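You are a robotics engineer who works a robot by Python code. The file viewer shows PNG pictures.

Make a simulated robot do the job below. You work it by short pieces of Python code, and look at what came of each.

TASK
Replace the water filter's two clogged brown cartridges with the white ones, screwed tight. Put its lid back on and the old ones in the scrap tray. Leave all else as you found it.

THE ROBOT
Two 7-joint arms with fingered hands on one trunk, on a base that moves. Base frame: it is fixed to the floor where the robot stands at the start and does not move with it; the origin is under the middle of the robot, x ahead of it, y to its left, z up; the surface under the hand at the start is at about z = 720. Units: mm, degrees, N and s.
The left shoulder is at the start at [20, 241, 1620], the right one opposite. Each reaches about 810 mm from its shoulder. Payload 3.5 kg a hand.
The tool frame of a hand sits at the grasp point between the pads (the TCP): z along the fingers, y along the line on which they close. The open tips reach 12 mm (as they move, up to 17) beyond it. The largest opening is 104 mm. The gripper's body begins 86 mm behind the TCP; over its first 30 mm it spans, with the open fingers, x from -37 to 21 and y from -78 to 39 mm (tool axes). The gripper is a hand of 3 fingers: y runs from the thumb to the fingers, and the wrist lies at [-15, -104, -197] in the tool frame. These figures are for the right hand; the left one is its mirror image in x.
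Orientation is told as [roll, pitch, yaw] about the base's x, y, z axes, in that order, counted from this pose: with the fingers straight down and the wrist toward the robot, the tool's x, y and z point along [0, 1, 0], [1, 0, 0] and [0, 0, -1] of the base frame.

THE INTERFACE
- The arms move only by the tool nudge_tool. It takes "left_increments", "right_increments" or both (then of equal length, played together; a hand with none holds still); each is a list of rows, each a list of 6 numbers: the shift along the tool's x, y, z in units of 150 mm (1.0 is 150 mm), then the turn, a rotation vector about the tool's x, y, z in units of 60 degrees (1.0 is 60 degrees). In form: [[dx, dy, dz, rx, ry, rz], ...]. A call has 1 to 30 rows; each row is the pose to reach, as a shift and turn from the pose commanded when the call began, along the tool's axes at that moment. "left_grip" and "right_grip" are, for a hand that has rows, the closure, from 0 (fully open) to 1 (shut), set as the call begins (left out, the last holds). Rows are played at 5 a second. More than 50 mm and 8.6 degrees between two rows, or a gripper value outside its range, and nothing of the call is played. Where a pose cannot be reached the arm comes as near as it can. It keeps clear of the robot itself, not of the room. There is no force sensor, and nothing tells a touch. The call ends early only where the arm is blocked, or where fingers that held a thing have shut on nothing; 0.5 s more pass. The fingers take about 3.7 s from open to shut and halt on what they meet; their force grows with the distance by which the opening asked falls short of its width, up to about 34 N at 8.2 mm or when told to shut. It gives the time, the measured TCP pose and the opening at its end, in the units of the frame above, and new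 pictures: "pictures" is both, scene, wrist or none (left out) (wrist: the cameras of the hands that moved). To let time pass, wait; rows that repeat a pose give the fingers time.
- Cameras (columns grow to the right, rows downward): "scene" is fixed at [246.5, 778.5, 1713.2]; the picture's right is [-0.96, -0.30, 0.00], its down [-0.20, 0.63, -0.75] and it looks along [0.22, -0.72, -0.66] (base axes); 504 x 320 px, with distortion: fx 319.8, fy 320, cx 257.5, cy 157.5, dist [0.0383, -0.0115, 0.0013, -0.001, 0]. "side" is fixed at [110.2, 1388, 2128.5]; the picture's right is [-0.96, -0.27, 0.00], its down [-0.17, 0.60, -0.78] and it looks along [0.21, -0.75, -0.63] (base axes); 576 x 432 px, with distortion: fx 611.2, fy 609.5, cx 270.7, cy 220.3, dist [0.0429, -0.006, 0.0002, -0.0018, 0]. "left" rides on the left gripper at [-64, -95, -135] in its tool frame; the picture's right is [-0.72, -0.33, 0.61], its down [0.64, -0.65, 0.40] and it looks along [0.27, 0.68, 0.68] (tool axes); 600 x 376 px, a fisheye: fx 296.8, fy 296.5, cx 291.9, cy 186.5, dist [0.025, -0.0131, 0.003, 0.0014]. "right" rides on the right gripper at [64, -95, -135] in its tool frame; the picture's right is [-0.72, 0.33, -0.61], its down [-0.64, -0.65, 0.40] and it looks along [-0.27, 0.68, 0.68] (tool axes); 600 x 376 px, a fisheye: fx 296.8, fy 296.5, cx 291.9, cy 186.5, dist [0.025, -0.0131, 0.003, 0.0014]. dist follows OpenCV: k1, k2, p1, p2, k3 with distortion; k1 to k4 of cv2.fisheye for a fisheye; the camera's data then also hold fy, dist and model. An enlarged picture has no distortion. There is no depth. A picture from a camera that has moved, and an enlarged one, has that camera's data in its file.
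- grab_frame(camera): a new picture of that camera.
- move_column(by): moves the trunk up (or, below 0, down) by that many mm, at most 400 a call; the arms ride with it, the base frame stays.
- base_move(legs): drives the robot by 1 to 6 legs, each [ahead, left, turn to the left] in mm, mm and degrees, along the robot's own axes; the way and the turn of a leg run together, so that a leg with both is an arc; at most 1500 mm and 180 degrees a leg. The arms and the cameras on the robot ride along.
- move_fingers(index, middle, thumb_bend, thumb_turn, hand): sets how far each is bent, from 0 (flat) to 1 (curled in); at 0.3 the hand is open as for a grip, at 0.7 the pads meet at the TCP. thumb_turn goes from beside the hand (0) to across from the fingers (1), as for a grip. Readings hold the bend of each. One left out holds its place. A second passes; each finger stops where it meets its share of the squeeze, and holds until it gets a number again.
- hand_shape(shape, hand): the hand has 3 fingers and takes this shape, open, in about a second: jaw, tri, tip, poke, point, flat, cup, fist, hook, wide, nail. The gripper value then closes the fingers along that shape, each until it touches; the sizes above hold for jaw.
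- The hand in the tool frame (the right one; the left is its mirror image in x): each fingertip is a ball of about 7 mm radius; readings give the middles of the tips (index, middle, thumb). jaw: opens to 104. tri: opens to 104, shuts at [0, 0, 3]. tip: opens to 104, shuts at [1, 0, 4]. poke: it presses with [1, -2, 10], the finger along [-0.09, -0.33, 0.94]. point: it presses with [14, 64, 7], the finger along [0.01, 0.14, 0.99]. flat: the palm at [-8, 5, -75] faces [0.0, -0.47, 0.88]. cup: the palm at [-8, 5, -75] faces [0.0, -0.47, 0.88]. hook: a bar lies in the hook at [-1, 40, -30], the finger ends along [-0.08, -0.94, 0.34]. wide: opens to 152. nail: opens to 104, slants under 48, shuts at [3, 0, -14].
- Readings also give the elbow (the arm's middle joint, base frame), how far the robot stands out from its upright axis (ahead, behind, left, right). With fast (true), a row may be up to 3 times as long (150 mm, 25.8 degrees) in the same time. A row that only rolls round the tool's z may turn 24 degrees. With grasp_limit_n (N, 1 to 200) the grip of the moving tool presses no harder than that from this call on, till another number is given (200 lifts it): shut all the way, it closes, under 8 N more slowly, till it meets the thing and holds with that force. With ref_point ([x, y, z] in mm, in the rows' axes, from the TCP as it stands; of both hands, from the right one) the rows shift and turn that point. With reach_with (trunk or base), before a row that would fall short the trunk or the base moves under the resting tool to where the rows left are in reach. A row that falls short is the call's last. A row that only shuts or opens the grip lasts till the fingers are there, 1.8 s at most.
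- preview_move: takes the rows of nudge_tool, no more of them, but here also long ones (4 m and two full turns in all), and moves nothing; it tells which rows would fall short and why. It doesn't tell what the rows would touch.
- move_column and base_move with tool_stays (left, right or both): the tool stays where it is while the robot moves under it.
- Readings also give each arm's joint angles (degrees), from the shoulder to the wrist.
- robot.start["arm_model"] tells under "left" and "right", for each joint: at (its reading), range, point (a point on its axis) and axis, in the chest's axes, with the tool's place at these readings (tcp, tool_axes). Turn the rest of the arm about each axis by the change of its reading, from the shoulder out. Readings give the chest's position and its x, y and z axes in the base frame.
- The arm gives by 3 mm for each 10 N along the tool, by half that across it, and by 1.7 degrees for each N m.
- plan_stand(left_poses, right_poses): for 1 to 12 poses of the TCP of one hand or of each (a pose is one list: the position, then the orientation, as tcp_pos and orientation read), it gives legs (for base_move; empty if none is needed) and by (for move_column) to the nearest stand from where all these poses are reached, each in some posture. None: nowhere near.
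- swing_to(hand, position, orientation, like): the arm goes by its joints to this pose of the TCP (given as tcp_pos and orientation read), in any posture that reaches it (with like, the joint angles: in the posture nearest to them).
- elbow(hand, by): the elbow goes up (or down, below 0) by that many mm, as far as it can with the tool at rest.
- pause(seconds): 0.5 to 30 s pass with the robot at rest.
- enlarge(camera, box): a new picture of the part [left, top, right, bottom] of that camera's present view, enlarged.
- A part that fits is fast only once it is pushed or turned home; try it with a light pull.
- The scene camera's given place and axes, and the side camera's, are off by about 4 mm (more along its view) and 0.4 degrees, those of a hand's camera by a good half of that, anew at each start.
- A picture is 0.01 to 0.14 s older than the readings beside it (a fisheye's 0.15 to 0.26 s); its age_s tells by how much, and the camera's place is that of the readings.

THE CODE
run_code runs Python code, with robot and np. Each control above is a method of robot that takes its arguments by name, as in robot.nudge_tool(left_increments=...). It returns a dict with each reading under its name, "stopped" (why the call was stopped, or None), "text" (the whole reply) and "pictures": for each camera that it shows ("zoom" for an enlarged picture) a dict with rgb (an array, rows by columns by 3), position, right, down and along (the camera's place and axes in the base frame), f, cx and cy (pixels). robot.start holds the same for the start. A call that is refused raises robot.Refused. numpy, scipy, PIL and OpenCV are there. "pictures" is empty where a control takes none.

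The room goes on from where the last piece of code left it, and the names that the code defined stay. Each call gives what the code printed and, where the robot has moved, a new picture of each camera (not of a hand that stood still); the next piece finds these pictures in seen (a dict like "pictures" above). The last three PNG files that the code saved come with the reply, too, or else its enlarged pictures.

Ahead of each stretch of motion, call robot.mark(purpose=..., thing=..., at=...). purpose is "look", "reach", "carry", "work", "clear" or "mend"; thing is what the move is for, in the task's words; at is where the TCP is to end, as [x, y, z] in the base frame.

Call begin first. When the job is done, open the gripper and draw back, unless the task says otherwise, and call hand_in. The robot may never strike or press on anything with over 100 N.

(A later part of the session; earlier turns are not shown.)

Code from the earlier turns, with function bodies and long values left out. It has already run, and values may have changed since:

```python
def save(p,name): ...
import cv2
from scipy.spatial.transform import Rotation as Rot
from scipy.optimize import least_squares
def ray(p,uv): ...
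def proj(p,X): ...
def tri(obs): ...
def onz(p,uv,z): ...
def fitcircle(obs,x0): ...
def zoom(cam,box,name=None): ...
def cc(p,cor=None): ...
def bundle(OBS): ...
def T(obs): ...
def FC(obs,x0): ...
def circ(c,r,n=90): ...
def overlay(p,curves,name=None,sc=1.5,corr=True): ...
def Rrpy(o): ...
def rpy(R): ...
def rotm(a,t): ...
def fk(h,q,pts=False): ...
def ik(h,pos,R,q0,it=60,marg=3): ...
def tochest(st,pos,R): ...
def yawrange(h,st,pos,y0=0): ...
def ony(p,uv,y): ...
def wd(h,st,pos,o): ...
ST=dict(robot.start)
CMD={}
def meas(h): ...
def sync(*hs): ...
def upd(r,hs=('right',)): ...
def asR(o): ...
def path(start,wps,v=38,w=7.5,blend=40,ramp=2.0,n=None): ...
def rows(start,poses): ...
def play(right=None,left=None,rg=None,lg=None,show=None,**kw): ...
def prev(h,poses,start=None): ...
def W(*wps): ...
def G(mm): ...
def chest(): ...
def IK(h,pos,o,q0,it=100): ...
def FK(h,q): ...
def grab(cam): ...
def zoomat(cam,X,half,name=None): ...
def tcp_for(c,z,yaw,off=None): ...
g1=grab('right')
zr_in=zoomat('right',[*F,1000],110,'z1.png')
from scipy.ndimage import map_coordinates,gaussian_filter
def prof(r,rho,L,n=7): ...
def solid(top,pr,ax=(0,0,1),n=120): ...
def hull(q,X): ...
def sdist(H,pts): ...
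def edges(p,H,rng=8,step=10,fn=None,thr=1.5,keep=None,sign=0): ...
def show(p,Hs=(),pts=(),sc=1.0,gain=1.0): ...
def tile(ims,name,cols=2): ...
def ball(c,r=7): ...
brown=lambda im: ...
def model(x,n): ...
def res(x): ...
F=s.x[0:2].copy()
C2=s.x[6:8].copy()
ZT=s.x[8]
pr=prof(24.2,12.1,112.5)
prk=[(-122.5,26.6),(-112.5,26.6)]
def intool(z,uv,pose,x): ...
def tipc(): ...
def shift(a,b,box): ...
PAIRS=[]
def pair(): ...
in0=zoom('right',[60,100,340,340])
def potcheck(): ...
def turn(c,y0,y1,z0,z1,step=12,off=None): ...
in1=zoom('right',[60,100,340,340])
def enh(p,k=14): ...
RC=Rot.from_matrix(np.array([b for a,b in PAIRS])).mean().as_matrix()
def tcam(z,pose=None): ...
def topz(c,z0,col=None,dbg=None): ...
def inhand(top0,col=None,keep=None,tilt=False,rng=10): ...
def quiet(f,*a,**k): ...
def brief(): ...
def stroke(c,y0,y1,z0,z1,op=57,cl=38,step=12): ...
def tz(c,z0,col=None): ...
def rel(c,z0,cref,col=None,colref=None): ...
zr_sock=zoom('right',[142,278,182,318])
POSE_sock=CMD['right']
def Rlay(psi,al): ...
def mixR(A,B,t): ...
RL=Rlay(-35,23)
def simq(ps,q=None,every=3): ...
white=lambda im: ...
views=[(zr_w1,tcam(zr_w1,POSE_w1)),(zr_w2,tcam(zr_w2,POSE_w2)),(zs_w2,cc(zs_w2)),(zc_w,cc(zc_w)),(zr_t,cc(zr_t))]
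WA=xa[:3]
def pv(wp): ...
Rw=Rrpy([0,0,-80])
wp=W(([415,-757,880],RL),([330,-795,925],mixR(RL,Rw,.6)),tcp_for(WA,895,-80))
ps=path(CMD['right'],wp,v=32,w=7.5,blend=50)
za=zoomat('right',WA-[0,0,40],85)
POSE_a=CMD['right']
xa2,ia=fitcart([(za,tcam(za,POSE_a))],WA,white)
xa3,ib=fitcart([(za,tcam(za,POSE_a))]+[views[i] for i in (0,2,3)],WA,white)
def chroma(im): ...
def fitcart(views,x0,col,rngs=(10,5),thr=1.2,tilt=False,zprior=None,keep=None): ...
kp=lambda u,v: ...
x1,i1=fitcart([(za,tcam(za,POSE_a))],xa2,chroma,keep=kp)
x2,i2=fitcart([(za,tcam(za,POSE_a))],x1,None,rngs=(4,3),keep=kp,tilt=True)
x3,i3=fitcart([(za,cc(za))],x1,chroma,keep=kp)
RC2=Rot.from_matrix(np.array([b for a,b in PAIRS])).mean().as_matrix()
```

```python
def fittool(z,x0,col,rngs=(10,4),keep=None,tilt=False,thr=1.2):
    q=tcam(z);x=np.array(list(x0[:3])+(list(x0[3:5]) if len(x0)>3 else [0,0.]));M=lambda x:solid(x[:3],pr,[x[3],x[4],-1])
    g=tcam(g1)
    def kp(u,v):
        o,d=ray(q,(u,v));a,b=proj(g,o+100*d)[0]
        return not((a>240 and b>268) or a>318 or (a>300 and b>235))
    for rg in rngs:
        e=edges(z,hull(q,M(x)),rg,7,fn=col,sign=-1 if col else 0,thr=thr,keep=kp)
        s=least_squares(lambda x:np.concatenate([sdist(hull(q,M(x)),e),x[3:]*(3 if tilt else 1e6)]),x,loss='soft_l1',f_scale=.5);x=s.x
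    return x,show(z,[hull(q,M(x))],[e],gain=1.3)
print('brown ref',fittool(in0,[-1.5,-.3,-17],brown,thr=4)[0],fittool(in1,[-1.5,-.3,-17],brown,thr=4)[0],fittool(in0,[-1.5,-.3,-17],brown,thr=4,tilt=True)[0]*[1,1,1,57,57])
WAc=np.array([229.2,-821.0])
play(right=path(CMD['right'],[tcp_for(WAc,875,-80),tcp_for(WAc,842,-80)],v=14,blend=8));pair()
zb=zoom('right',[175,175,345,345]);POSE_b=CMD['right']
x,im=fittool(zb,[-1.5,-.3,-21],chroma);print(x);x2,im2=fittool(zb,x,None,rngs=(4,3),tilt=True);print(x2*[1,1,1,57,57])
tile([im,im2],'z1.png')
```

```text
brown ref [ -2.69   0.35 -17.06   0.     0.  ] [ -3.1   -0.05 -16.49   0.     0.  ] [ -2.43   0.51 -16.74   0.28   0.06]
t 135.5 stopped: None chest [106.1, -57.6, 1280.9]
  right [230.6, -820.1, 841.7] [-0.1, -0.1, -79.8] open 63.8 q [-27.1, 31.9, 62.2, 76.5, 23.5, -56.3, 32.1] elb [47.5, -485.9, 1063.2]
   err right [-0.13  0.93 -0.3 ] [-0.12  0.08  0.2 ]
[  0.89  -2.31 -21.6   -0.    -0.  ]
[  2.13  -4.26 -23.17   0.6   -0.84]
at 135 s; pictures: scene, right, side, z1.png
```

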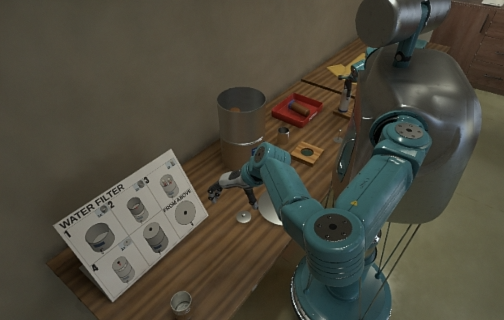

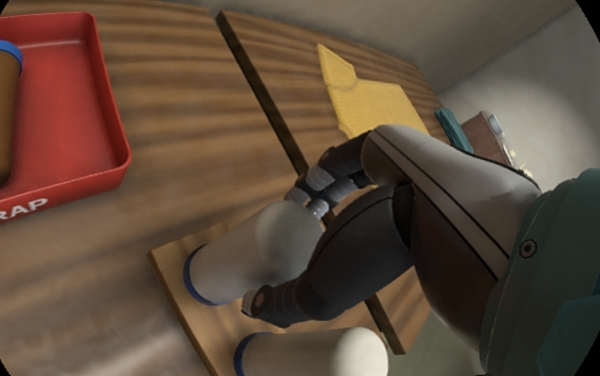

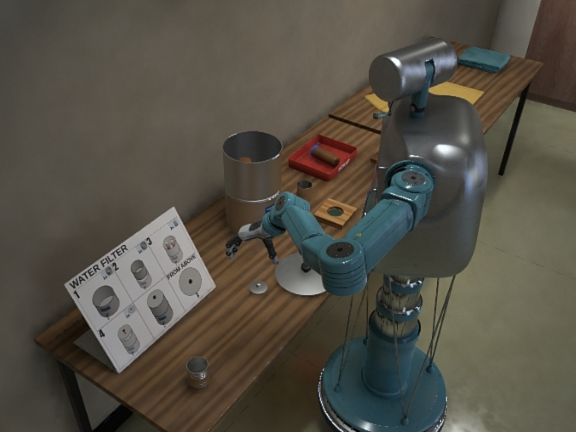

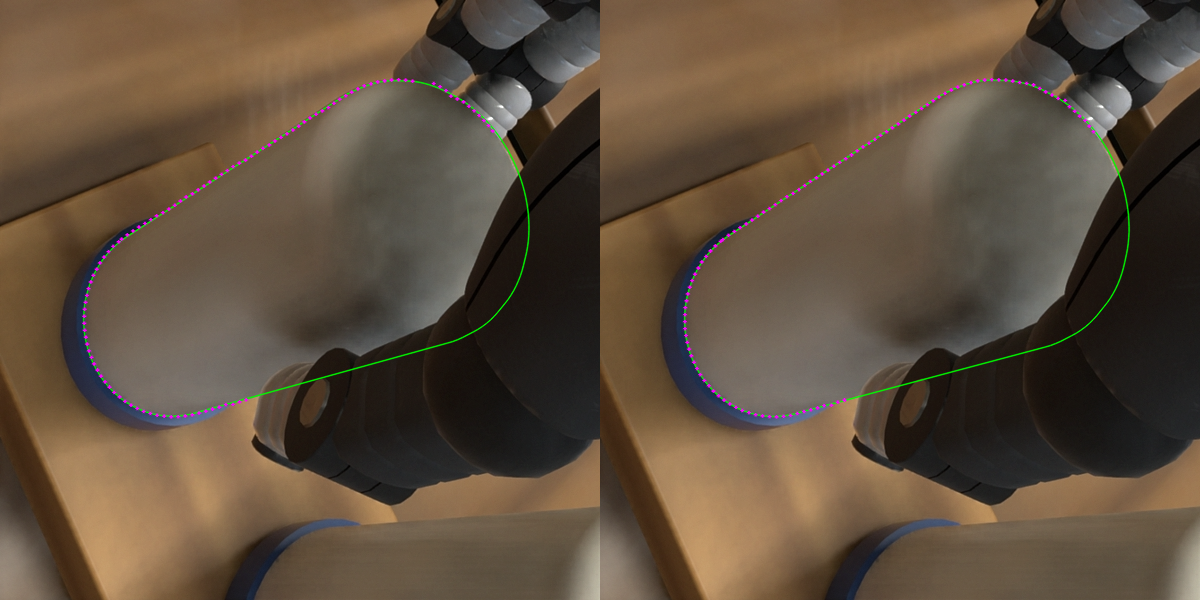

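```python
def kpz(z):
    q=tcam(z);g=tcam(g1)
    def kp(u,v):
        o,d=ray(q,(u,v));a,b=proj(g,o+100*d)[0]
        return not((a>238 and b>268) or a>318 or (a>300 and b>235))
    return kp
V=[(za,tcam(za,POSE_a)),(zb,tcam(zb,POSE_b))]
tops=[x1[:3],POSE_b[0]+POSE_b[1]@x[:3]]
Es=[edges(z,hull(q,solid(t,pr)),4,6,thr=1.5,keep=kpz(z)) for (z,q),t in zip(V,tops)]
Ek=[edges(z,hull(q,solid(t,prk)),5,5,thr=3,keep=(lambda u,v,H=hull(q,solid(t,pr)):sdist(H,np.array([[u,v]]))[0]>8)) for (z,q),t in zip(V,tops)]
for tl in (1e5,1):
    f=lambda y:np.concatenate([sdist(hull(q,solid(y[:3],prof(y[3],y[4],y[5]),[y[6],y[7],1])),e) for (z,q),e in zip(V,Es)]+[y[6:8]*tl])
    s=least_squares(f,[231,-821,862,24.2,12,112.5,0,0],loss='soft_l1',f_scale=.5);print(s.x*[1,1,1,1,1,1,57,57],np.sqrt(np.mean(s.fun**2)),'tool',POSE_b[1].T@(s.x[:3]-POSE_b[0]))
print(topz(WAc,862,white)[0] if False else '')
zs_g=zoomat('side',[*WAc,840],25)
p,R=CMD['right'];tips=np.array(ST['right_fingertips'])@R.T+p
tile([show(zs_g,[hull(cc(zs_g),ball(t)) for t in tips]+[hull(cc(zs_g),solid(s.x[:3],pr))],gain=1.6,sc=1.5)],'z1.png',1)
```

```text
[ 227.26 -826.23  853.52   26.54   11.25  117.01   -0.      0.  ] 3.7040585863463438 tool [ -4.32   4.51 -11.52]
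[ 227.57 -823.45  852.96   27.06    8.71  125.73    0.89    3.11] 3.4853582505585496 tool [ -3.53   1.83 -10.96]
at 135 s; pictures: z1.png
```

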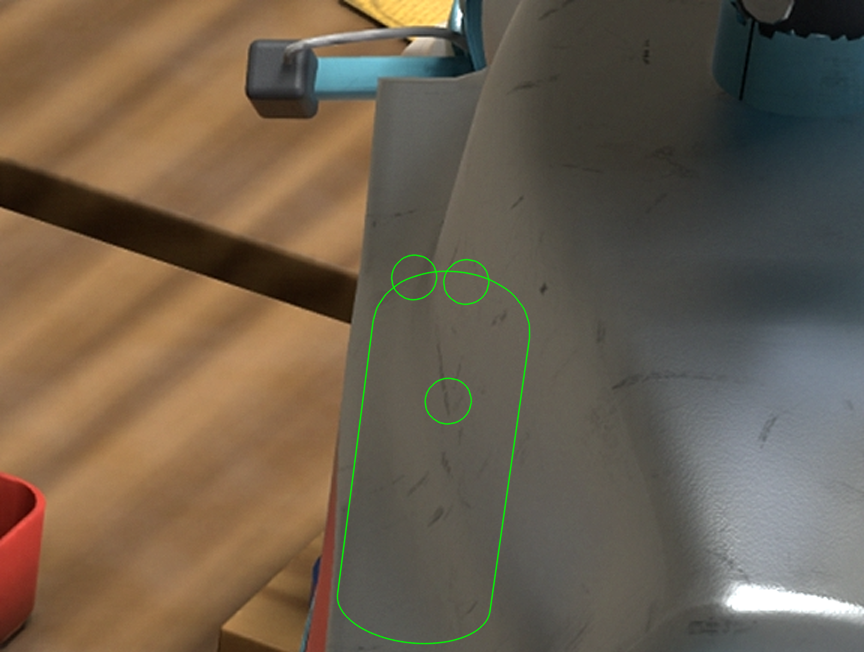

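```python
zc_g=zoomat('scene',[*WAc,830],14)
xs,ii=fitcart([(zc_g,cc(zc_g))],[233,-822,860],white,rngs=(8,4),thr=3,zprior=860);print(xs)
tile([show(zc_g,[hull(cc(zc_g),ball(t)) for t in tips]+[hull(cc(zc_g),solid(xs[:3],pr))],gain=1.6,sc=2.5)],'z1.png',1)
```

```text
[ 232.91 -822.78  860.     -0.     -0.  ]
at 135 s; pictures: z1.png
```

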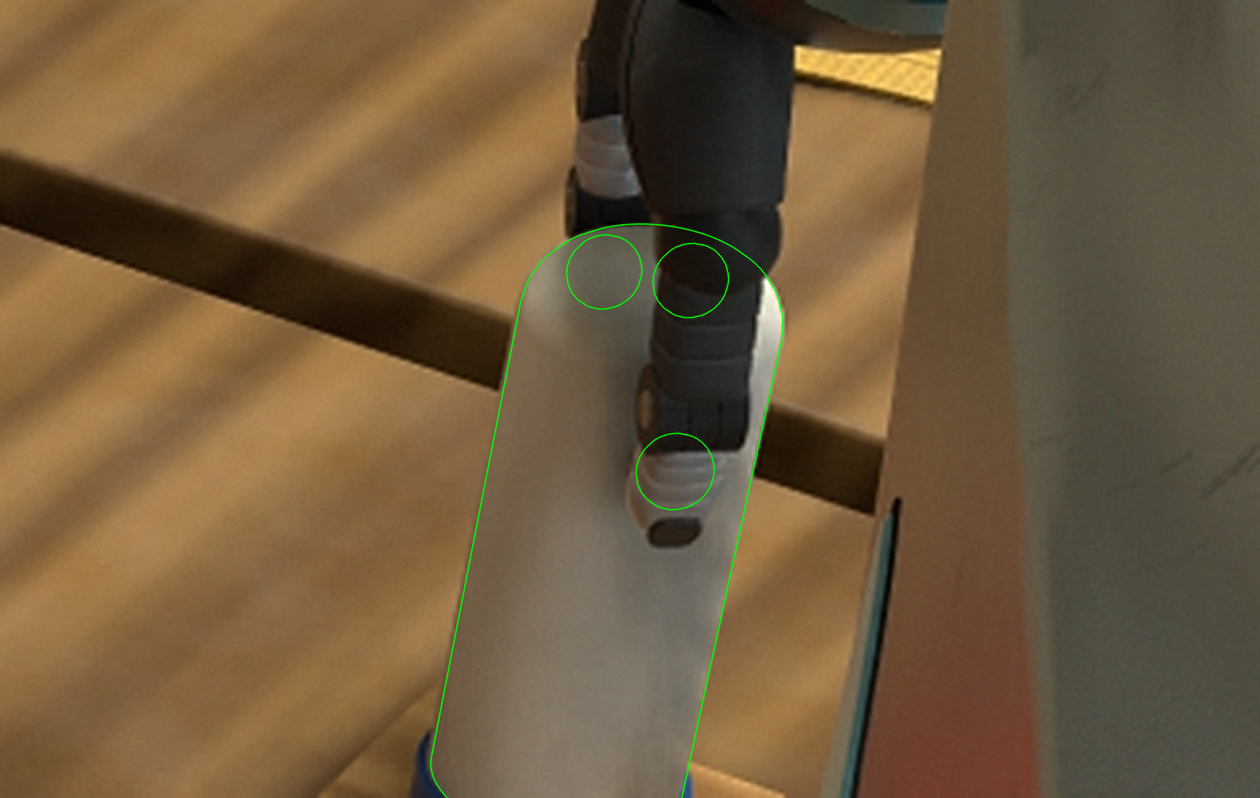

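```python
WAc=np.array([232.2,-820.6])
play(right=[tcp_for(WAc,841,-80)]*2,rg=G(57))
play(right=[CMD['right']],rg=G(38));brief()
zb=zoom('right',[175,175,345,345]);x,im=fittool(zb,[-1.5,-.3,-21],chroma);x2,im2=fittool(zb,x,None,rngs=(4,3),tilt=True);print(x,x2*[1,1,1,57,57])
robot.mark(purpose='carry',thing="first white cartridge",at=tcp_for(C2,1000,0)[0].tolist())
play(right=path(CMD['right'],[tcp_for(WAc,875,-80)],v=10));brief()
zb2=zoom('right',[175,175,345,345]);x,im=fittool(zb2,[-1.5,-.3,-21],chroma);x2,im3=fittool(zb2,x,None,rngs=(4,3),tilt=True);print(x,x2*[1,1,1,57,57])
tile([im2,im3,show(zoomat('scene',[*WAc,800],22),gain=1.5)],'z1.png')
for via in ([([480,-700,1020],[0,0,-70]),([600,-480,1178],[0,0,-40])],[([440,-650,960],[0,0,-40]),([560,-460,1170],[0,0,0])],[([400,-600,940],[0,0,-10]),([480,-450,1050],[0,0,30]),([550,-430,1180],[0,0,40])],[([400,-600,940],[0,0,-80]),([450,-420,1000],[0,0,-40]),([520,-400,1180],[0,0,0])]):
    print(pv(W(*via,tcp_for(C2,1180,10),tcp_for(C2,1000,30),tcp_for(C2,1000,105),tcp_for(C2,1000,-40))))
```

```text
t 136.3 stopped: None chest [106.1, -57.6, 1280.9]
  right [233.1, -820.3, 840.3] [-0.1, -0.1, -79.8] open 56.4 q [-26.7, 31.9, 61.8, 76.5, 23.1, -56.3, 32.5] elb [45.3, -483.7, 1066.4]
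   err right [-0.63  0.33 -0.7 ] [-0.12  0.08  0.2 ]
t 137.7 stopped: None chest [106.1, -57.4, 1280.9]
  right [232.9, -820.0, 840.5] [-0.1, 0.0, -79.8] open 37.3 q [-26.8, 31.9, 61.9, 76.6, 23.1, -56.4, 32.5] elb [45.3, -483.7, 1066.4]
   err right [-0.83  0.63 -0.5 ] [-0.02  0.1   0.2 ]
t 137.7 err [-0.83  0.63 -0.5 ] [-0.02  0.1   0.2 ] open 37.3 tips [[5.0, 28.3, 4.5], [-10.4, 26.8, 3.5], [0.0, -28.7, 3.2]]
[ -0.85  -1.81 -28.22   0.     0.  ] [ -0.3   -1.27 -26.74   0.6    0.02]
t 139.4 stopped: None chest [106.1, -57.8, 1281.2]
  right [234.2, -819.3, 875.0] [-0.1, -0.1, -79.8] open 39.5 q [-30.0, 32.9, 64.2, 82.3, 25.1, -61.7, 33.8] elb [37.7, -491.3, 1073.4]
   err right [0.47 1.33 0.  ] [-0.12  0.08  0.2 ]
t 139.4 err [0.47 1.33 0.  ] [-0.12  0.08  0.2 ] open 39.5 tips [[5.0, 28.3, 4.5], [-11.6, 27.5, 3.9], [-0.3, -29.3, 3.1]]
[ -1.29  -2.2  -25.17  -0.    -0.  ] [ -0.64  -3.29 -26.18   0.16  -0.49]
right hand would fall short: row 5, 6 (row 5: joint 3, 6, 7 at its end (1 is at the shoulder); short by 1.0 mm and 83.0 degrees; another pos
right hand would fall short: row 5, 6 (row 5: joint 6 at its end (1 is at the shoulder); short by 1.0 mm and 81.0 degrees; another posture o
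right hand would fall short: row 6, 7 (row 6: joint 3, 6, 7 at its end (1 is at the shoulder); short by 1.0 mm and 83.0 degrees; another pos
right hand would fall short: row 6, 7 (row 6: joint 6 at its end (1 is at the shoulder); short by 1.0 mm and 81.0 degrees; another posture o
at 139 s; pictures: scene, right, side, z1.png
```

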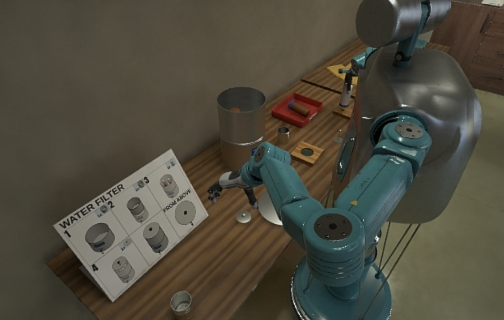

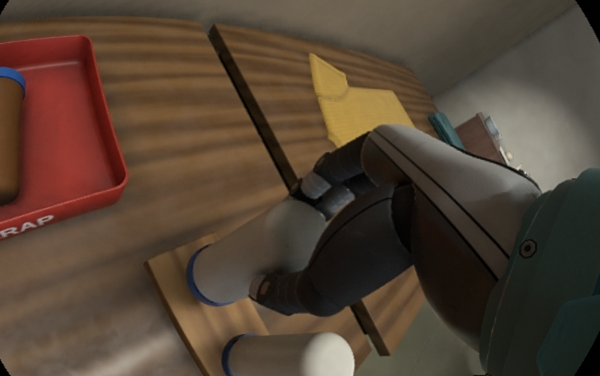

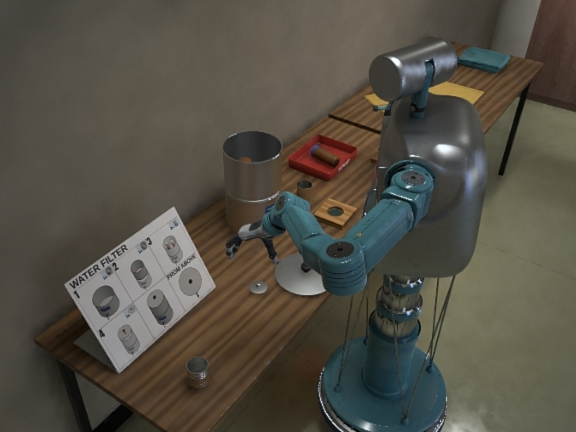

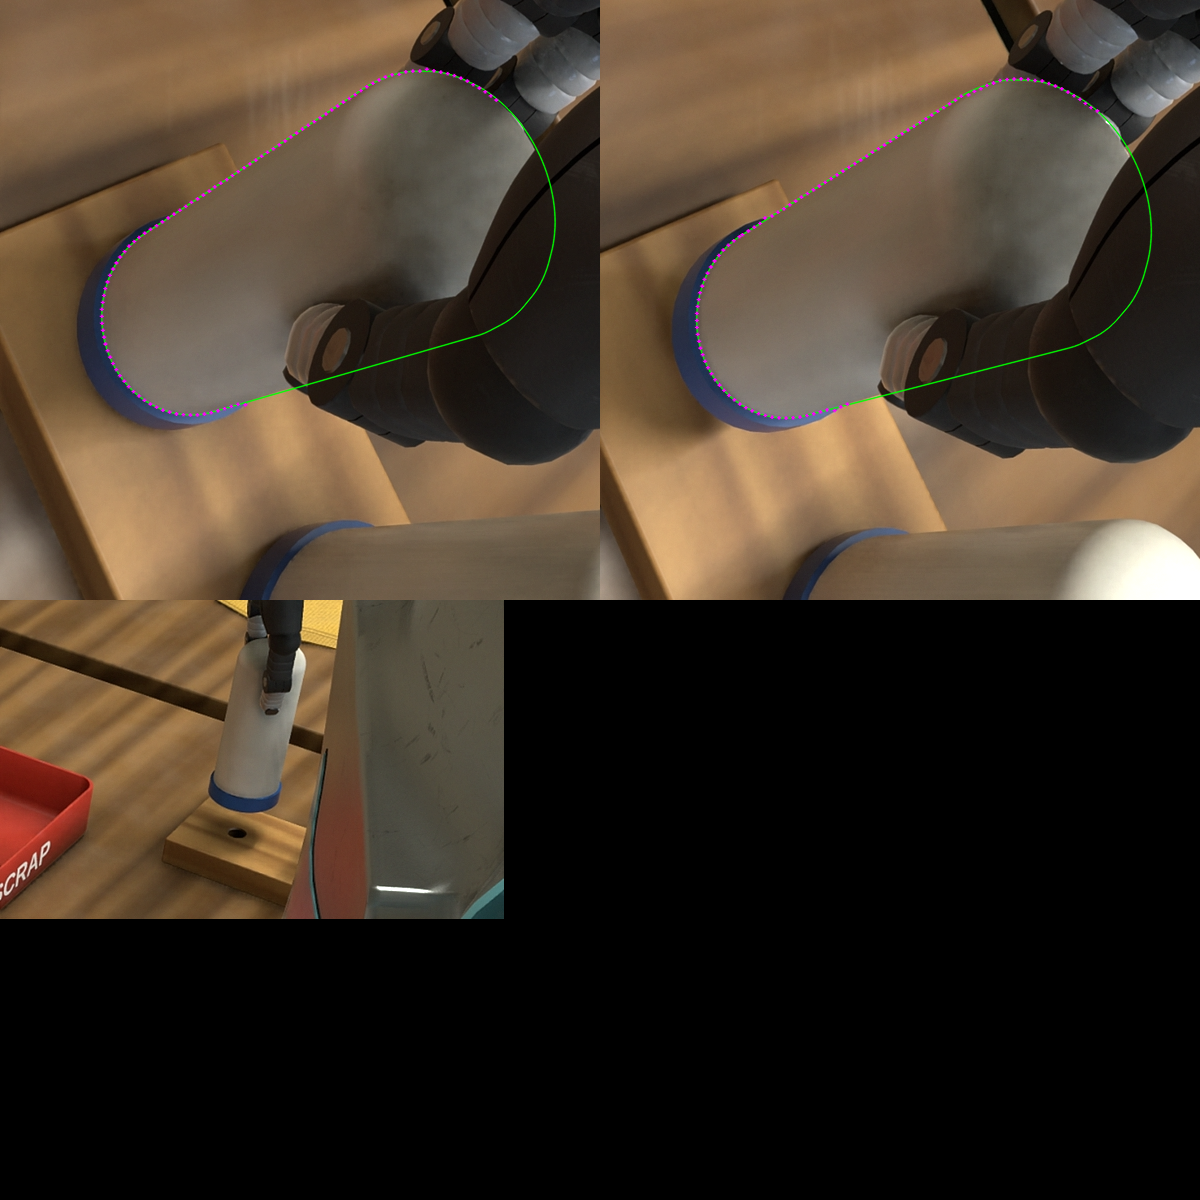

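```python
qn=np.array(ST['right_joint angles'])
for tgt in (([420,-700,1000],[0,0,-80]),([300,-780,950],[0,0,-80])):
  q=simq(path(CMD['right'],W(tgt)),every=100)
  for sb in ([90,59,-78,107,67,-77,48],[75,50,-50,107,55,-95,40]):
    qb,ok=IK('right',tcp_for(C2,1185,0)[0],[0,0,0],sb)
    print(ok,np.round(qb),[(np.round(FK('right',q+(qb-q)*t)[0]).tolist(),np.round(np.degrees(FK('right',q+(qb-q)*t)[1][2,:2])).tolist()) for t in (.25,.5,.75,.9)])
for y1 in (-110,-80,-50):
  for via in ([([480,-760,950],[0,0,y1]),([640,-560,1100],[0,0,y1/2])],[([420,-560,940],[0,0,y1]),([540,-460,1150],[0,0,y1/2])]):
    print(y1,pv(W(*via,([630,-450,1175],[0,0,y1/3]),tcp_for(C2,1175,-20),tcp_for(C2,1000,-20),tcp_for(C2,1000,-40),tcp_for(C2,1000,30),tcp_for(C2,1000,105))))
```

```text
0 True [ 243. -815.  881.] [-30.  33.  64.  84.  24. -64.  35.] elb [  41. -491. 1074.] wr [ 209. -715. 1078.] tip [ 243. -815.  766.]
8 True [ 420. -700. 1000.] [ -10.   47.   42.  106.   16. -100.   58.] elb [ 139. -530. 1088.] wr [ 387. -600. 1197.] tip [ 420. -700.  885.]
True [ 97.  62. -74. 107.  69. -83.  48.] [([577.0, -548.0, 1041.0], [10.0, -3.0]), ([642.0, -416.0, 1110.0], [11.0, 1.0]), ([646.0, -343.0, 1159.0], [6.0, 3.0]), ([635.0, -330.0, 1177.0], [2.0, 2.0])]
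True [ 76.  56. -45. 107.  60. -95.  42.] [([545.0, -578.0, 1026.0], [7.0, -5.0]), ([613.0, -464.0, 1084.0], [10.0, -3.0]), ([634.0, -379.0, 1141.0], [7.0, -0.0]), ([631.0, -346.0, 1169.0], [3.0, 0.0])]
0 True [ 241. -816.  883.] [-30.  33.  64.  84.  25. -64.  35.] elb [  40. -492. 1075.] wr [ 208. -716. 1081.] tip [ 241. -816.  768.]
4 True [ 300. -780.  950.] [-28.  37.  62.  98.  22. -81.  43.] elb [  57. -507. 1081.] wr [ 267. -680. 1147.] tip [ 300. -780.  835.]
True [ 97.  62. -74. 107.  69. -83.  48.] [([556.0, -586.0, 982.0], [17.0, -5.0]), ([657.0, -409.0, 1088.0], [20.0, 2.0]), ([657.0, -322.0, 1158.0], [11.0, 4.0]), ([640.0, -318.0, 1177.0], [4.0, 2.0])]
True [ 76.  56. -45. 107.  60. -95.  42.] [([510.0, -623.0, 964.0], [13.0, -7.0]), ([620.0, -471.0, 1050.0], [18.0, -4.0]), ([644.0, -367.0, 1133.0], [12.0, 0.0]), ([636.0, -338.0, 1168.0], [5.0, 1.0])]
-110 right hand would fall short: row 8 (row 8: joint 3, 6, 7 at its end (1 is at the shoulder); short by 1.0 mm and 83.0 degrees; another postur
-110 right hand would fall short: row 8 (row 8: joint 3, 6 at its end (1 is at the shoulder); short by 2.0 mm and 81.0 degrees; another posture o
-80 right hand would fall short: row 8 (row 8: joint 3, 6, 7 at its end (1 is at the shoulder); short by 1.0 mm and 83.0 degrees; another postur
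-80 right hand would fall short: row 8 (row 8: joint 3, 6, 7 at its end (1 is at the shoulder); short by 1.0 mm and 83.0 degrees; another postur
-50 right hand would fall short: row 8 (row 8: joint 3, 6, 7 at its end (1 is at the shoulder); short by 1.0 mm and 83.0 degrees; another postur
-50 right hand would fall short: row 8 (row 8: joint 3, 6, 7 at its end (1 is at the shoulder); short by 1.0 mm and 83.0 degrees; another postur
at 139 s; pictures: scene, side
```

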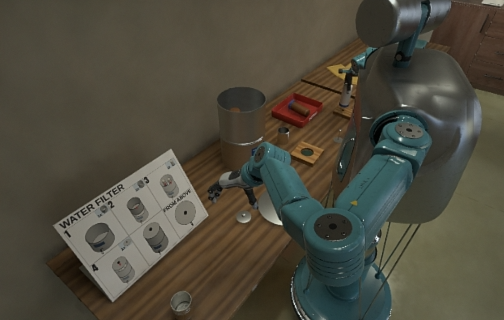

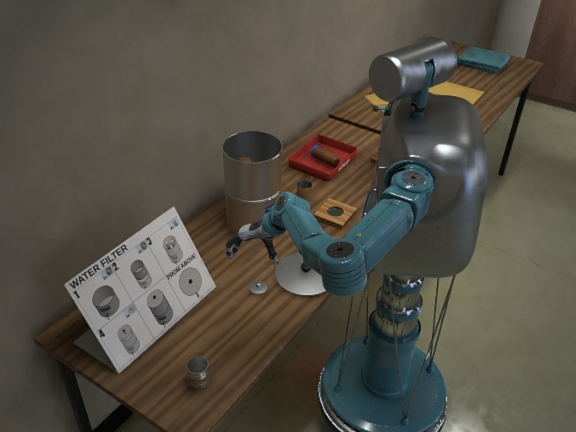

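```python
play(right=path(CMD['right'],W(([400,-720,1020],[0,0,-70])),v=34))
def swingcheck(pos,o,sb):
    q=np.array(ST['right_joint angles']);qb,ok=IK('right',pos,o,sb);m=1e9
    for t in np.linspace(0,1,11):
        p,R,PP=FK('right',q+(qb-q)*t);tip=p+R@[0,0,112];d=np.linalg.norm(tip[:2]-F)
        if tip[2]<1060: m=min(m,d-130)
        if round(t*10)%2==0: print(np.round(p),np.round(tip),np.round(np.degrees(R[2,:2])))
    print(ok,np.round(qb),'clearance',m);return qb,ok,m
qb,ok,m=swingcheck([600,-470,1180],[0,0,-15],[85,70,-65,107,60,-85,60])
```

```text
t 142.0 stopped: None chest [106.1, -57.8, 1281.2]
  right [398.4, -719.4, 1018.0] [0.0, -0.2, -70.1] open 40.4 q [-19.9, 48.1, 52.8, 106.8, 25.9, -93.5, 47.4] elb [107.7, -539.9, 1105.8]
   err right [-1.6  0.6 -2. ] [-0.19 -0.07 -0.1 ]
[ 399. -720. 1020.] [ 399. -720.  908.] [-0.  0.]
[ 529. -614. 1046.] [ 538. -604.  935.] [ 7. -1.]
[ 599. -524. 1095.] [ 610. -512.  985.] [8. 2.]
[ 623. -471. 1139.] [ 633. -463. 1028.] [5. 3.]
[ 620. -456. 1167.] [ 626. -455. 1056.] [2. 3.]
[ 600. -470. 1180.] [ 600. -470. 1068.] [0. 0.]
True [ 87.  78. -63. 106.  67. -84.  45.] clearance 32.571164370514765
at 142 s; pictures: scene, right, side
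```

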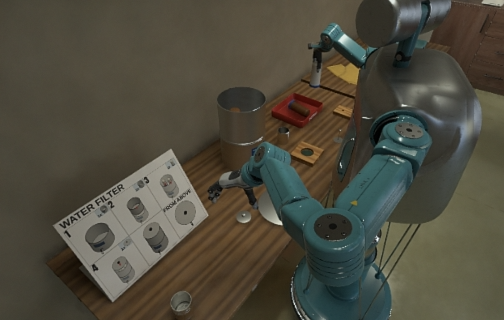

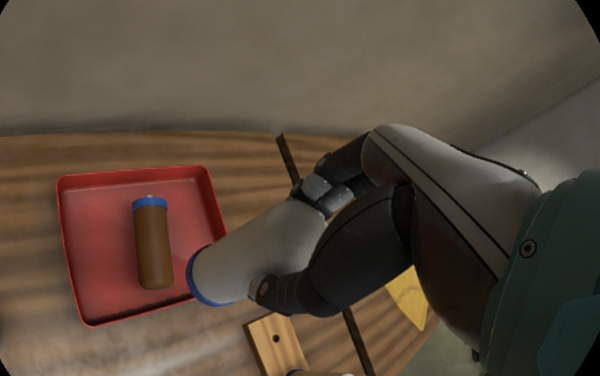

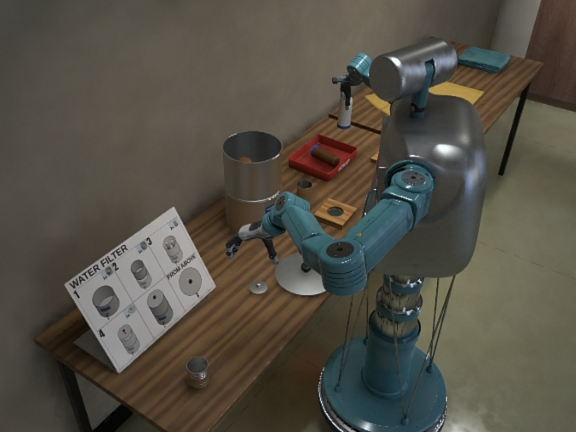

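```python
r=upd(robot.swing_to(hand='right',position=[595,-475,1180],orientation=[0,0,-15],like=[float(a) for a in qb]))
CMD['right']=(np.array([595,-475,1180.]),Rrpy([0,0,-15]));brief()
zb2=zoom('right',[175,175,345,345]);x,im=fittool(zb2,[-1.3,-2.2,-25],None,rngs=(6,3),tilt=True);print(x*[1,1,1,57,57])
C2=np.array([625.0,-333.7]);C1=np.array([658.5,-252.4])
t=pv(W(tcp_for(C2,1175,0),tcp_for(C2,1000,10),tcp_for(C2,1000,-40),tcp_for(C2,1000,30),tcp_for(C2,1000,105)));print(t)
if not r['stopped'] and 'every' in t:
    play(right=path(CMD['right'],W(tcp_for(C2,1180,0),tcp_for(C2,1105,5)),v=22,blend=18));pair()
    g2=grab('right');zr_s2=zoom('right',[100,200,330,350],'z1.png');POSE_s2=CMD['right']
```

```text
t 145.6 stopped: None chest [106.3, -57.7, 1281.3]
  right [594.3, -475.3, 1180.3] [0.0, 0.0, -15.2] open 40.4 q [83.7, 78.9, -58.9, 106.2, 67.4, -84.1, 44.0] elb [255.2, -578.7, 1278.0]
t 145.6 err [-0.7 -0.3  0.3] [ 0.   0.  -0.2] open 40.4 tips [[5.8, 27.0, 3.9], [-11.1, 26.4, 4.5], [0.0, -30.0, 3.1]]
[ -1.77  -2.3  -25.07  -0.44   0.1 ]
every row is in reach
t 148.7 stopped: None chest [106.2, -57.6, 1281.2]
  right [627.3, -331.8, 1103.9] [-0.1, 0.0, 4.9] open 39.7 q [76.7, 64.0, -63.5, 109.5, 60.9, -75.2, 43.9] elb [321.0, -541.3, 1246.8]
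   err right [ 2.13  0.38 -1.1 ] [-0.1  -0.01 -0.1 ]
at 149 s; pictures: scene, right, side, z1.png
```

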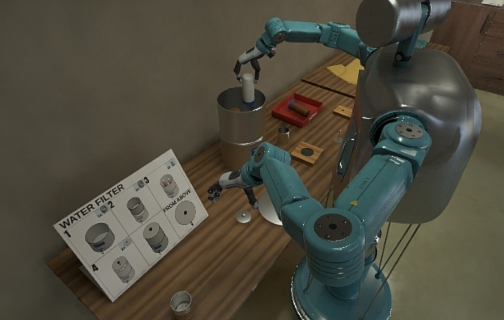

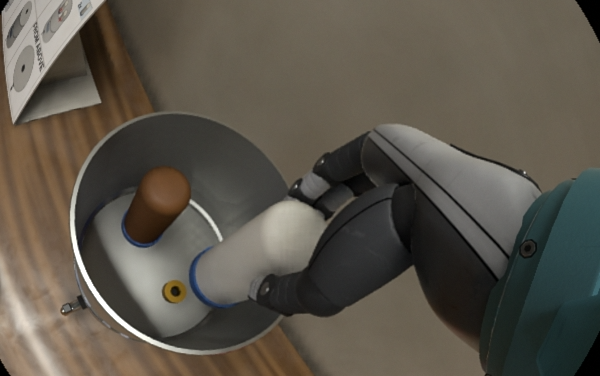

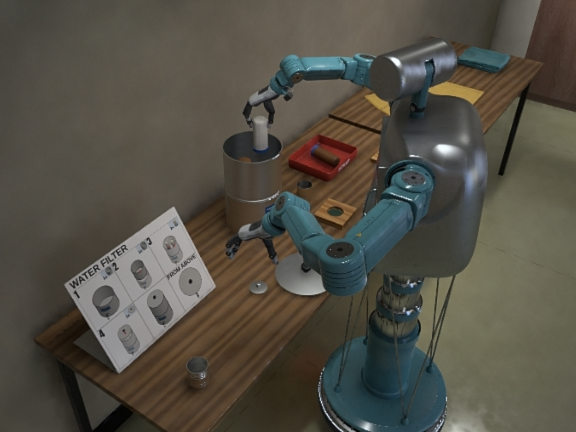

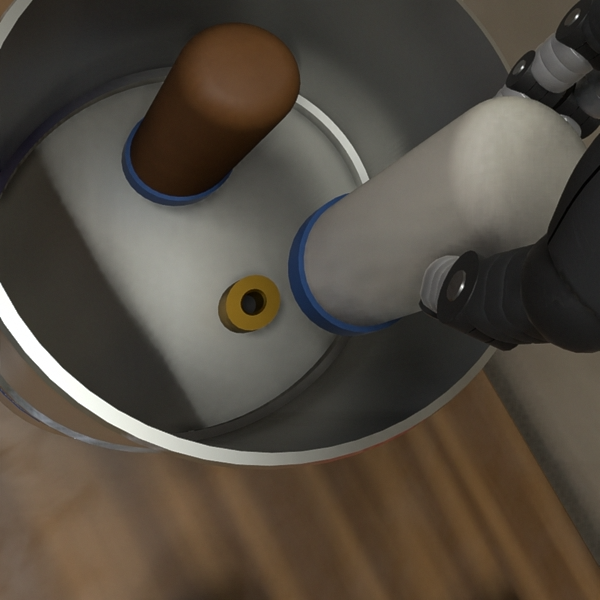

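```python
zs_h2=zoomat('side',[*C2,1080],26);zc_h2=zoomat('scene',[*C2,1080],20)
xw,ii=fitcart([(zs_h2,cc(zs_h2)),(zc_h2,cc(zc_h2))],[*C2,1127],white,rngs=(14,4),thr=4,zprior=1127);print('fixed cams z=1127',xw)
zh=zoom('right',[175,175,345,345]);xt,im=fittool(zh,[-1.3,-2.2,-25],None,rngs=(6,3),tilt=True);print('tool',xt*[1,1,1,57,57],POSE_s2[0]+POSE_s2[1]@xt[:3])
V=[(zs_h2,cc(zs_h2)),(zc_h2,cc(zc_h2))]
Es=[edges(z,hull(q,solid(xw[:3],pr)),4,5,fn=white,sign=-1,thr=4) for z,q in V]
f=lambda y:np.concatenate([sdist(hull(q,solid([y[0],-333.7,y[1]],prof(y[2],y[3],112.5),[y[4],0,1])),e) for (z,q),e in zip(V,Es)])
s=least_squares(f,[625,1127,24.2,12,0],loss='soft_l1',f_scale=.3);print('x,ztop,r,rho,tilt',s.x*[1,1,1,1,57],np.sqrt(np.mean(s.fun**2)))
zso=zoom('right',[155,272,195,312])
yel=lambda im:im[...,0]+im[...,1]*.3-im[...,2]*1.3
def fitsock(z,q,c0,z0):
    m=(yel(z['rgb'].astype(float))>70);vv,uu=np.nonzero(m);c=onz(q,(uu.mean(),vv.mean()),z0);x=np.array([c[0],c[1],13.])
    for rg in (10,4):
        e=edges(z,hull(q,circ([x[0],x[1],z0],x[2])[:-1]),rg,8,fn=yel,sign=-1,thr=3)
        s=least_squares(lambda x:sdist(hull(q,circ([x[0],x[1],z0],x[2])[:-1]),e),x,loss='soft_l1');x=s.x
    return x,show(z,[hull(q,circ([x[0],x[1],z0],x[2])[:-1])],[e])
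for z0 in (883,885,887):
    print(z0,fitsock(zso,tcam(zso,POSE_s2),C2,z0)[0],fitsock(zr_sock,tcam(zr_sock,POSE_sock),C2,z0)[0])
xc1,ic=fitcart([(zr_s2,tcam(zr_s2,POSE_s2))],[*C1,ZT],brown,thr=4,rngs=(8,3));print('C1',xc1,fitcart([(zr_s2,tcam(zr_s2,POSE_s2))],[*C1,ZT],brown,thr=4,rngs=(8,3),zprior=ZT)[0])
tile([ii[0],im,fitsock(zso,tcam(zso,POSE_s2),C2,885)[1],ic[0]],'z1.png')
```

```text
fixed cams z=1127 [ 624.48 -334.77 1127.     -0.      0.  ]
tool [ -0.6   -2.32 -24.87   0.78   0.46] [ 622.91 -332.98 1129.87]
x,ztop,r,rho,tilt [ 624.53 1128.04   24.3    15.68    0.14] 0.9595400591027232
883 [ 624.93 -334.69   13.98] [ 624.8  -336.68   13.99]
885 [ 624.37 -334.36   13.9 ] [ 624.36 -336.35   13.92]
887 [ 623.81 -334.03   13.83] [ 623.92 -336.03   13.86]
C1 [ 657.74 -252.26 1006.83   -0.      0.  ] [ 657.51 -252.29 1007.32   -0.      0.  ]
at 149 s; pictures: z1.png
```

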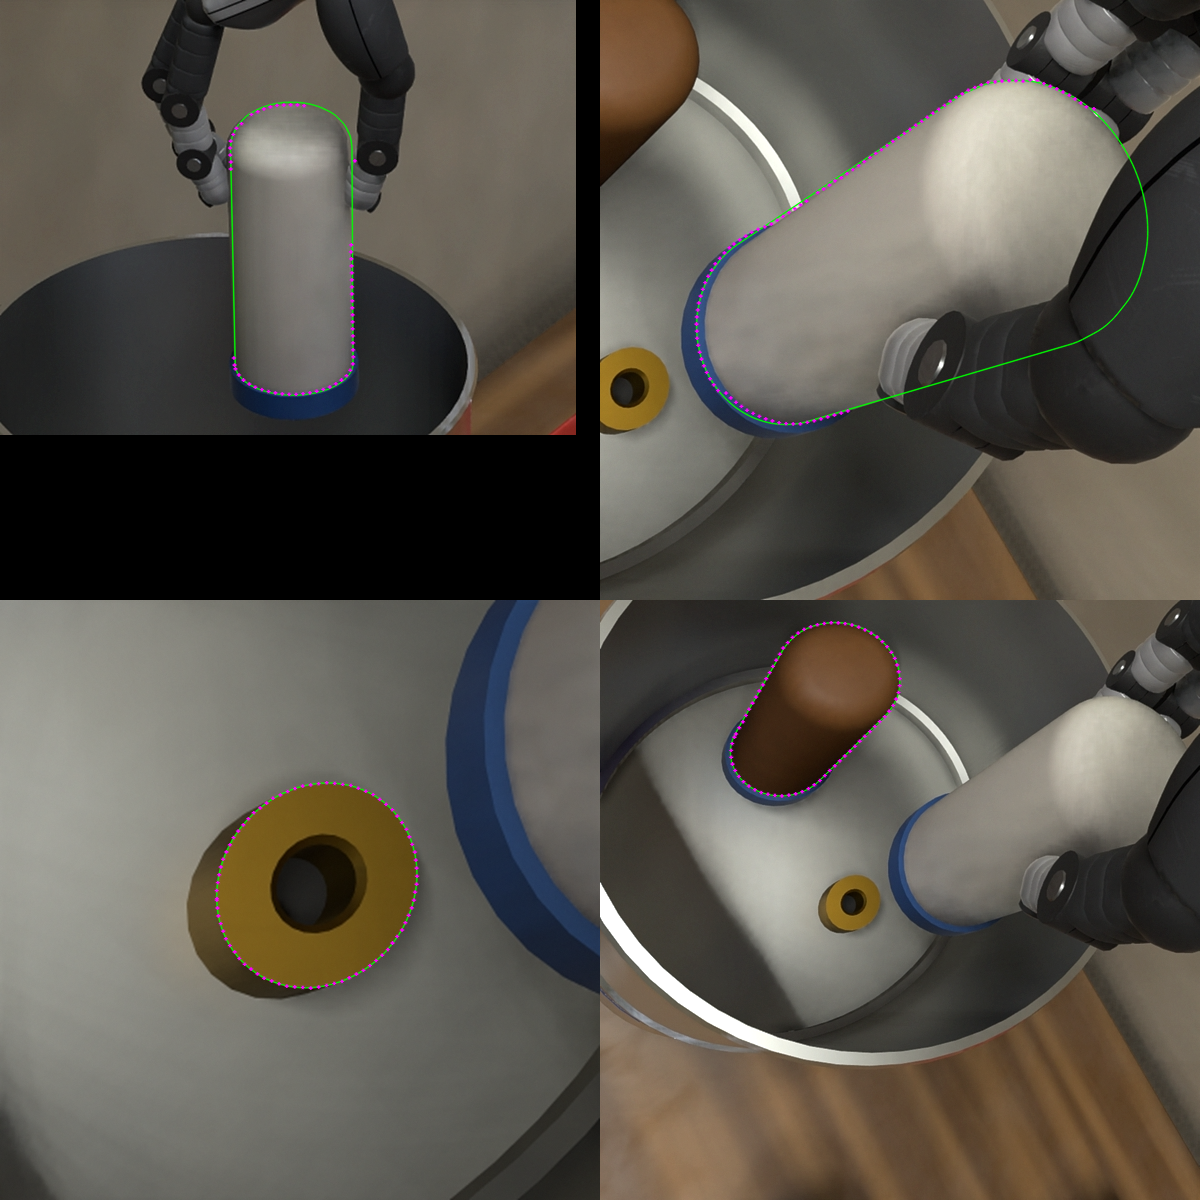

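```python
blue=lambda im:200*(im[...,2]-im[...,0])/(im.sum(2)+30)
SH=np.array([24.2,12.1,112.0,26.6,10.5])  # r, rho, body length, collar r, collar h
def parts(top,ax,sh): return solid(top,prof(sh[0],sh[1],sh[2]),ax),solid(top,[(-sh[2]-sh[4],sh[3]),(-sh[2],sh[3])],ax)
def cedges(z,q,top,ax,sh,rg,col,keep=None,step=6,rgb=None):
    B,K=parts(top,ax,sh);HB,HK=hull(q,B),hull(q,K);keep=keep or (lambda u,v:True)
    sd=lambda H,u,v:sdist(H,np.array([[u,v]]))[0]
    bl=gaussian_filter(blue(z['rgb'].astype(float)),1);blm=cv2.dilate((bl>22).astype(np.uint8),np.ones((7,7),np.uint8))
    isb=lambda e:e[[blm[int(round(v)),int(round(u))]>0 for u,v in e]] if len(e) else e.reshape(0,2)
    lin=lambda im:im[...,2]-im[...,0]
    e1=edges(z,HB,rgb or rg,step,fn=col,sign=-1 if col else 0,thr=3,keep=lambda u,v:keep(u,v) and sd(HK,u,v)>6).reshape(-1,2)
    e2=isb(edges(z,HB,rg,step,fn=lin,sign=1,thr=2,keep=lambda u,v:keep(u,v) and sd(HK,u,v)<-3))
    e3=isb(edges(z,HK,rg,step,fn=lin,sign=-1,thr=2,keep=lambda u,v:keep(u,v) and sd(HB,u,v)>3))
    return np.vstack([e1,e2]),e3
def cres(q,top,ax,sh,E):
    B,K=parts(top,ax,sh);return np.concatenate([sdist(hull(q,M),e) for M,e in zip((B,K),E) if len(e)] or [np.zeros(0)])
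def cshow(z,q,top,ax,sh,E): return show(z,[hull(q,M) for M in parts(top,ax,sh)],E,gain=1.3)
# shape from the side camera
q=cc(zs_h2);y=np.array([624.6,1125.5,0,*SH])
for rg in (6,3):
    E=cedges(zs_h2,q,[y[0],-333.7,y[1]],[y[2],0,1],y[3:],rg,white,keep=lambda u,v:not 135<v<215)
    s=least_squares(lambda y:cres(q,[y[0],-333.7,y[1]],[y[2],0,1],y[3:],E),y,loss='soft_l1',f_scale=.3);y=s.x
print('side',y,y[2]*57,np.sqrt(np.mean(s.fun**2)));i0=cshow(zs_h2,q,[y[0],-333.7,y[1]],[y[2],0,1],y[3:],E);ys=y;Eside=E
q=tcam(zh);x=np.array([-2,-1,-22,0,0.])
for rg in (12,5,3):
    E=cedges(zh,q,x[:3],[x[3],x[4],-1],ys[3:],rg,white,keep=kpz(zh))
    s=least_squares(lambda x:cres(q,x[:3],[x[3],x[4],-1],ys[3:],E),x,loss='soft_l1',f_scale=.3);x=s.x
print('hand',x*[1,1,1,57,57],np.sqrt(np.mean(s.fun**2)));i1=cshow(zh,q,x[:3],[x[3],x[4],-1],ys[3:],E);Ehand=E;xh=x
q=tcam(in0);x=np.array([-2.5,0,-17,0,0.])
for rg in (8,3):
    E=cedges(in0,q,x[:3],[x[3],x[4],-1],ys[3:],rg,brown,keep=kpz(in0))
    s=least_squares(lambda x:cres(q,x[:3],[x[3],x[4],-1],ys[3:],E),x,loss='soft_l1',f_scale=.3);x=s.x
print('brown seated',x*[1,1,1,57,57],np.sqrt(np.mean(s.fun**2)));i2=cshow(in0,q,x[:3],[x[3],x[4],-1],ys[3:],E)
tile([i0,i1,i2],'z1.png')
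```

```text
side [ 625.6  1128.01    0.01   24.39   16.32  112.18   26.05   11.22] 0.7042217393799454 0.3619459282679288
hand [ -1.85   1.29 -24.24   1.09   1.67] 0.5652353314667962
brown seated [ -4.59   4.88 -15.56  -0.89   2.3 ] 0.6033014819856094
at 149 s; pictures: z1.png
```

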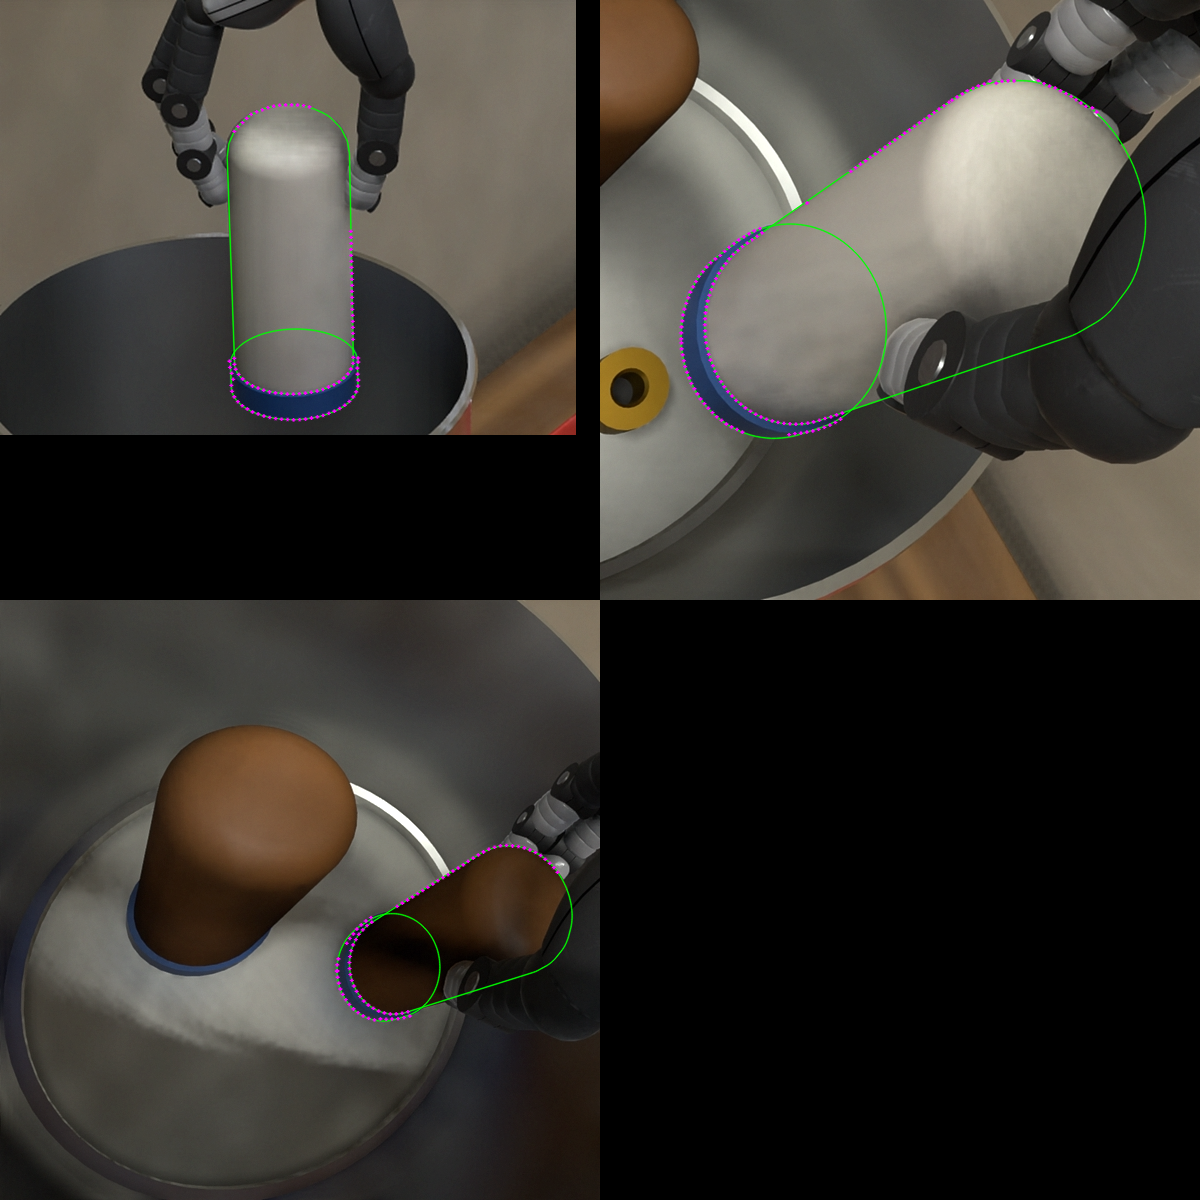

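```python
# shape from the seated brown ones
BV=[(zr_in,cc(zr_in),[658.9,-251.6],None),(zr_in,cc(zr_in),[625.25,-333],kpz(zr_in)),(zr_s2,tcam(zr_s2,POSE_s2),[657.5,-252.3],None)]
BE=[cedges(z,q,[*c,ZT],[0,0,1],SH,4,brown,keep=k_) for z,q,c,k_ in BV]
s=least_squares(lambda y:np.concatenate([cres(q,[y[5+2*i],y[6+2*i],ZT],[0,0,1],y[:5],E) for i,((z,q,c,k_),E) in enumerate(zip(BV,BE))]),[*SH]+sum([list(b[2]) for b in BV],[]),loss='soft_l1',f_scale=.3);print(s.x,np.sqrt(np.mean(s.fun**2)))
SH=np.array([24.3,12.1,111.0,26.3,11.0])
def joint(VV,y0,rngs=(6,3),free=False):
    y=np.array(list(y0)+[SH[2]],float);shf=lambda y:np.array([SH[0],SH[1],y[5],SH[3],SH[4]])
    for rg in rngs:
        EE=[cedges(z,q,y[:3],[y[3],y[4],1],shf(y),rg,col,keep=k_) for z,q,col,k_ in VV]
        s=least_squares(lambda y:np.concatenate([cres(v[1],y[:3],[y[3],y[4],1],shf(y),E) for v,E in zip(VV,EE)]+[[(y[5]-SH[2])*(0.1 if free else 100)]]),y,loss='soft_l1',f_scale=.4);y=s.x
    ax=np.array([y[3],y[4],1]);ax/=np.linalg.norm(ax);b=y[:3]-ax*(y[5]+SH[4])
    print('top',y[:3],'tilt',y[3:5]*57.3,'L',y[5].round(2),'base',b,'stem',b-10*ax,'rms',np.sqrt(np.mean(s.fun**2)).round(2))
    return y,b-10*ax,[cshow(v[0],v[1],y[:3],[y[3],y[4],1],shf(y),E) for v,E in zip(VV,EE)]
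VV=[(zh,tcam(zh,POSE_s2),white,kpz(zh)),(zs_h2,cc(zs_h2),white,lambda u,v:not 135<v<215),(zc_h2,cc(zc_h2),white,None)]
y,st,ims=joint(VV,[625.5,-333.7,1127,0.01,0],rngs=(8,4,3),free=True)
joint(VV[:1],y[:5],rngs=(3,));joint([(zr_s2,tcam(zr_s2,POSE_s2),brown,None)],[657.5,-252.3,ZT,0,0],rngs=(3,))
tile(ims,'z1.png')
```

```text
[  24.26   12.19  112.44   26.14   10.35  658.52 -251.55  624.83 -332.85  657.33 -252.32] 0.7798506301040455
top [ 625.91 -333.63 1125.87] tilt [0.64 1.68] L 111.76 base [ 624.53 -337.23 1003.17] stem [ 624.42 -337.52  993.17] rms 0.86
top [ 624.21 -333.14 1128.04] tilt [0.29 1.68] L 111.0 base [ 623.6  -336.72 1006.1 ] stem [ 623.55 -337.01  996.1 ] rms 0.64
top [ 657.66 -252.16 1006.73] tilt [0.21 0.18] L 111.0 base [ 657.22 -252.54  884.73] stem [ 657.19 -252.57  874.73] rms 0.79
at 149 s; pictures: z1.png
```

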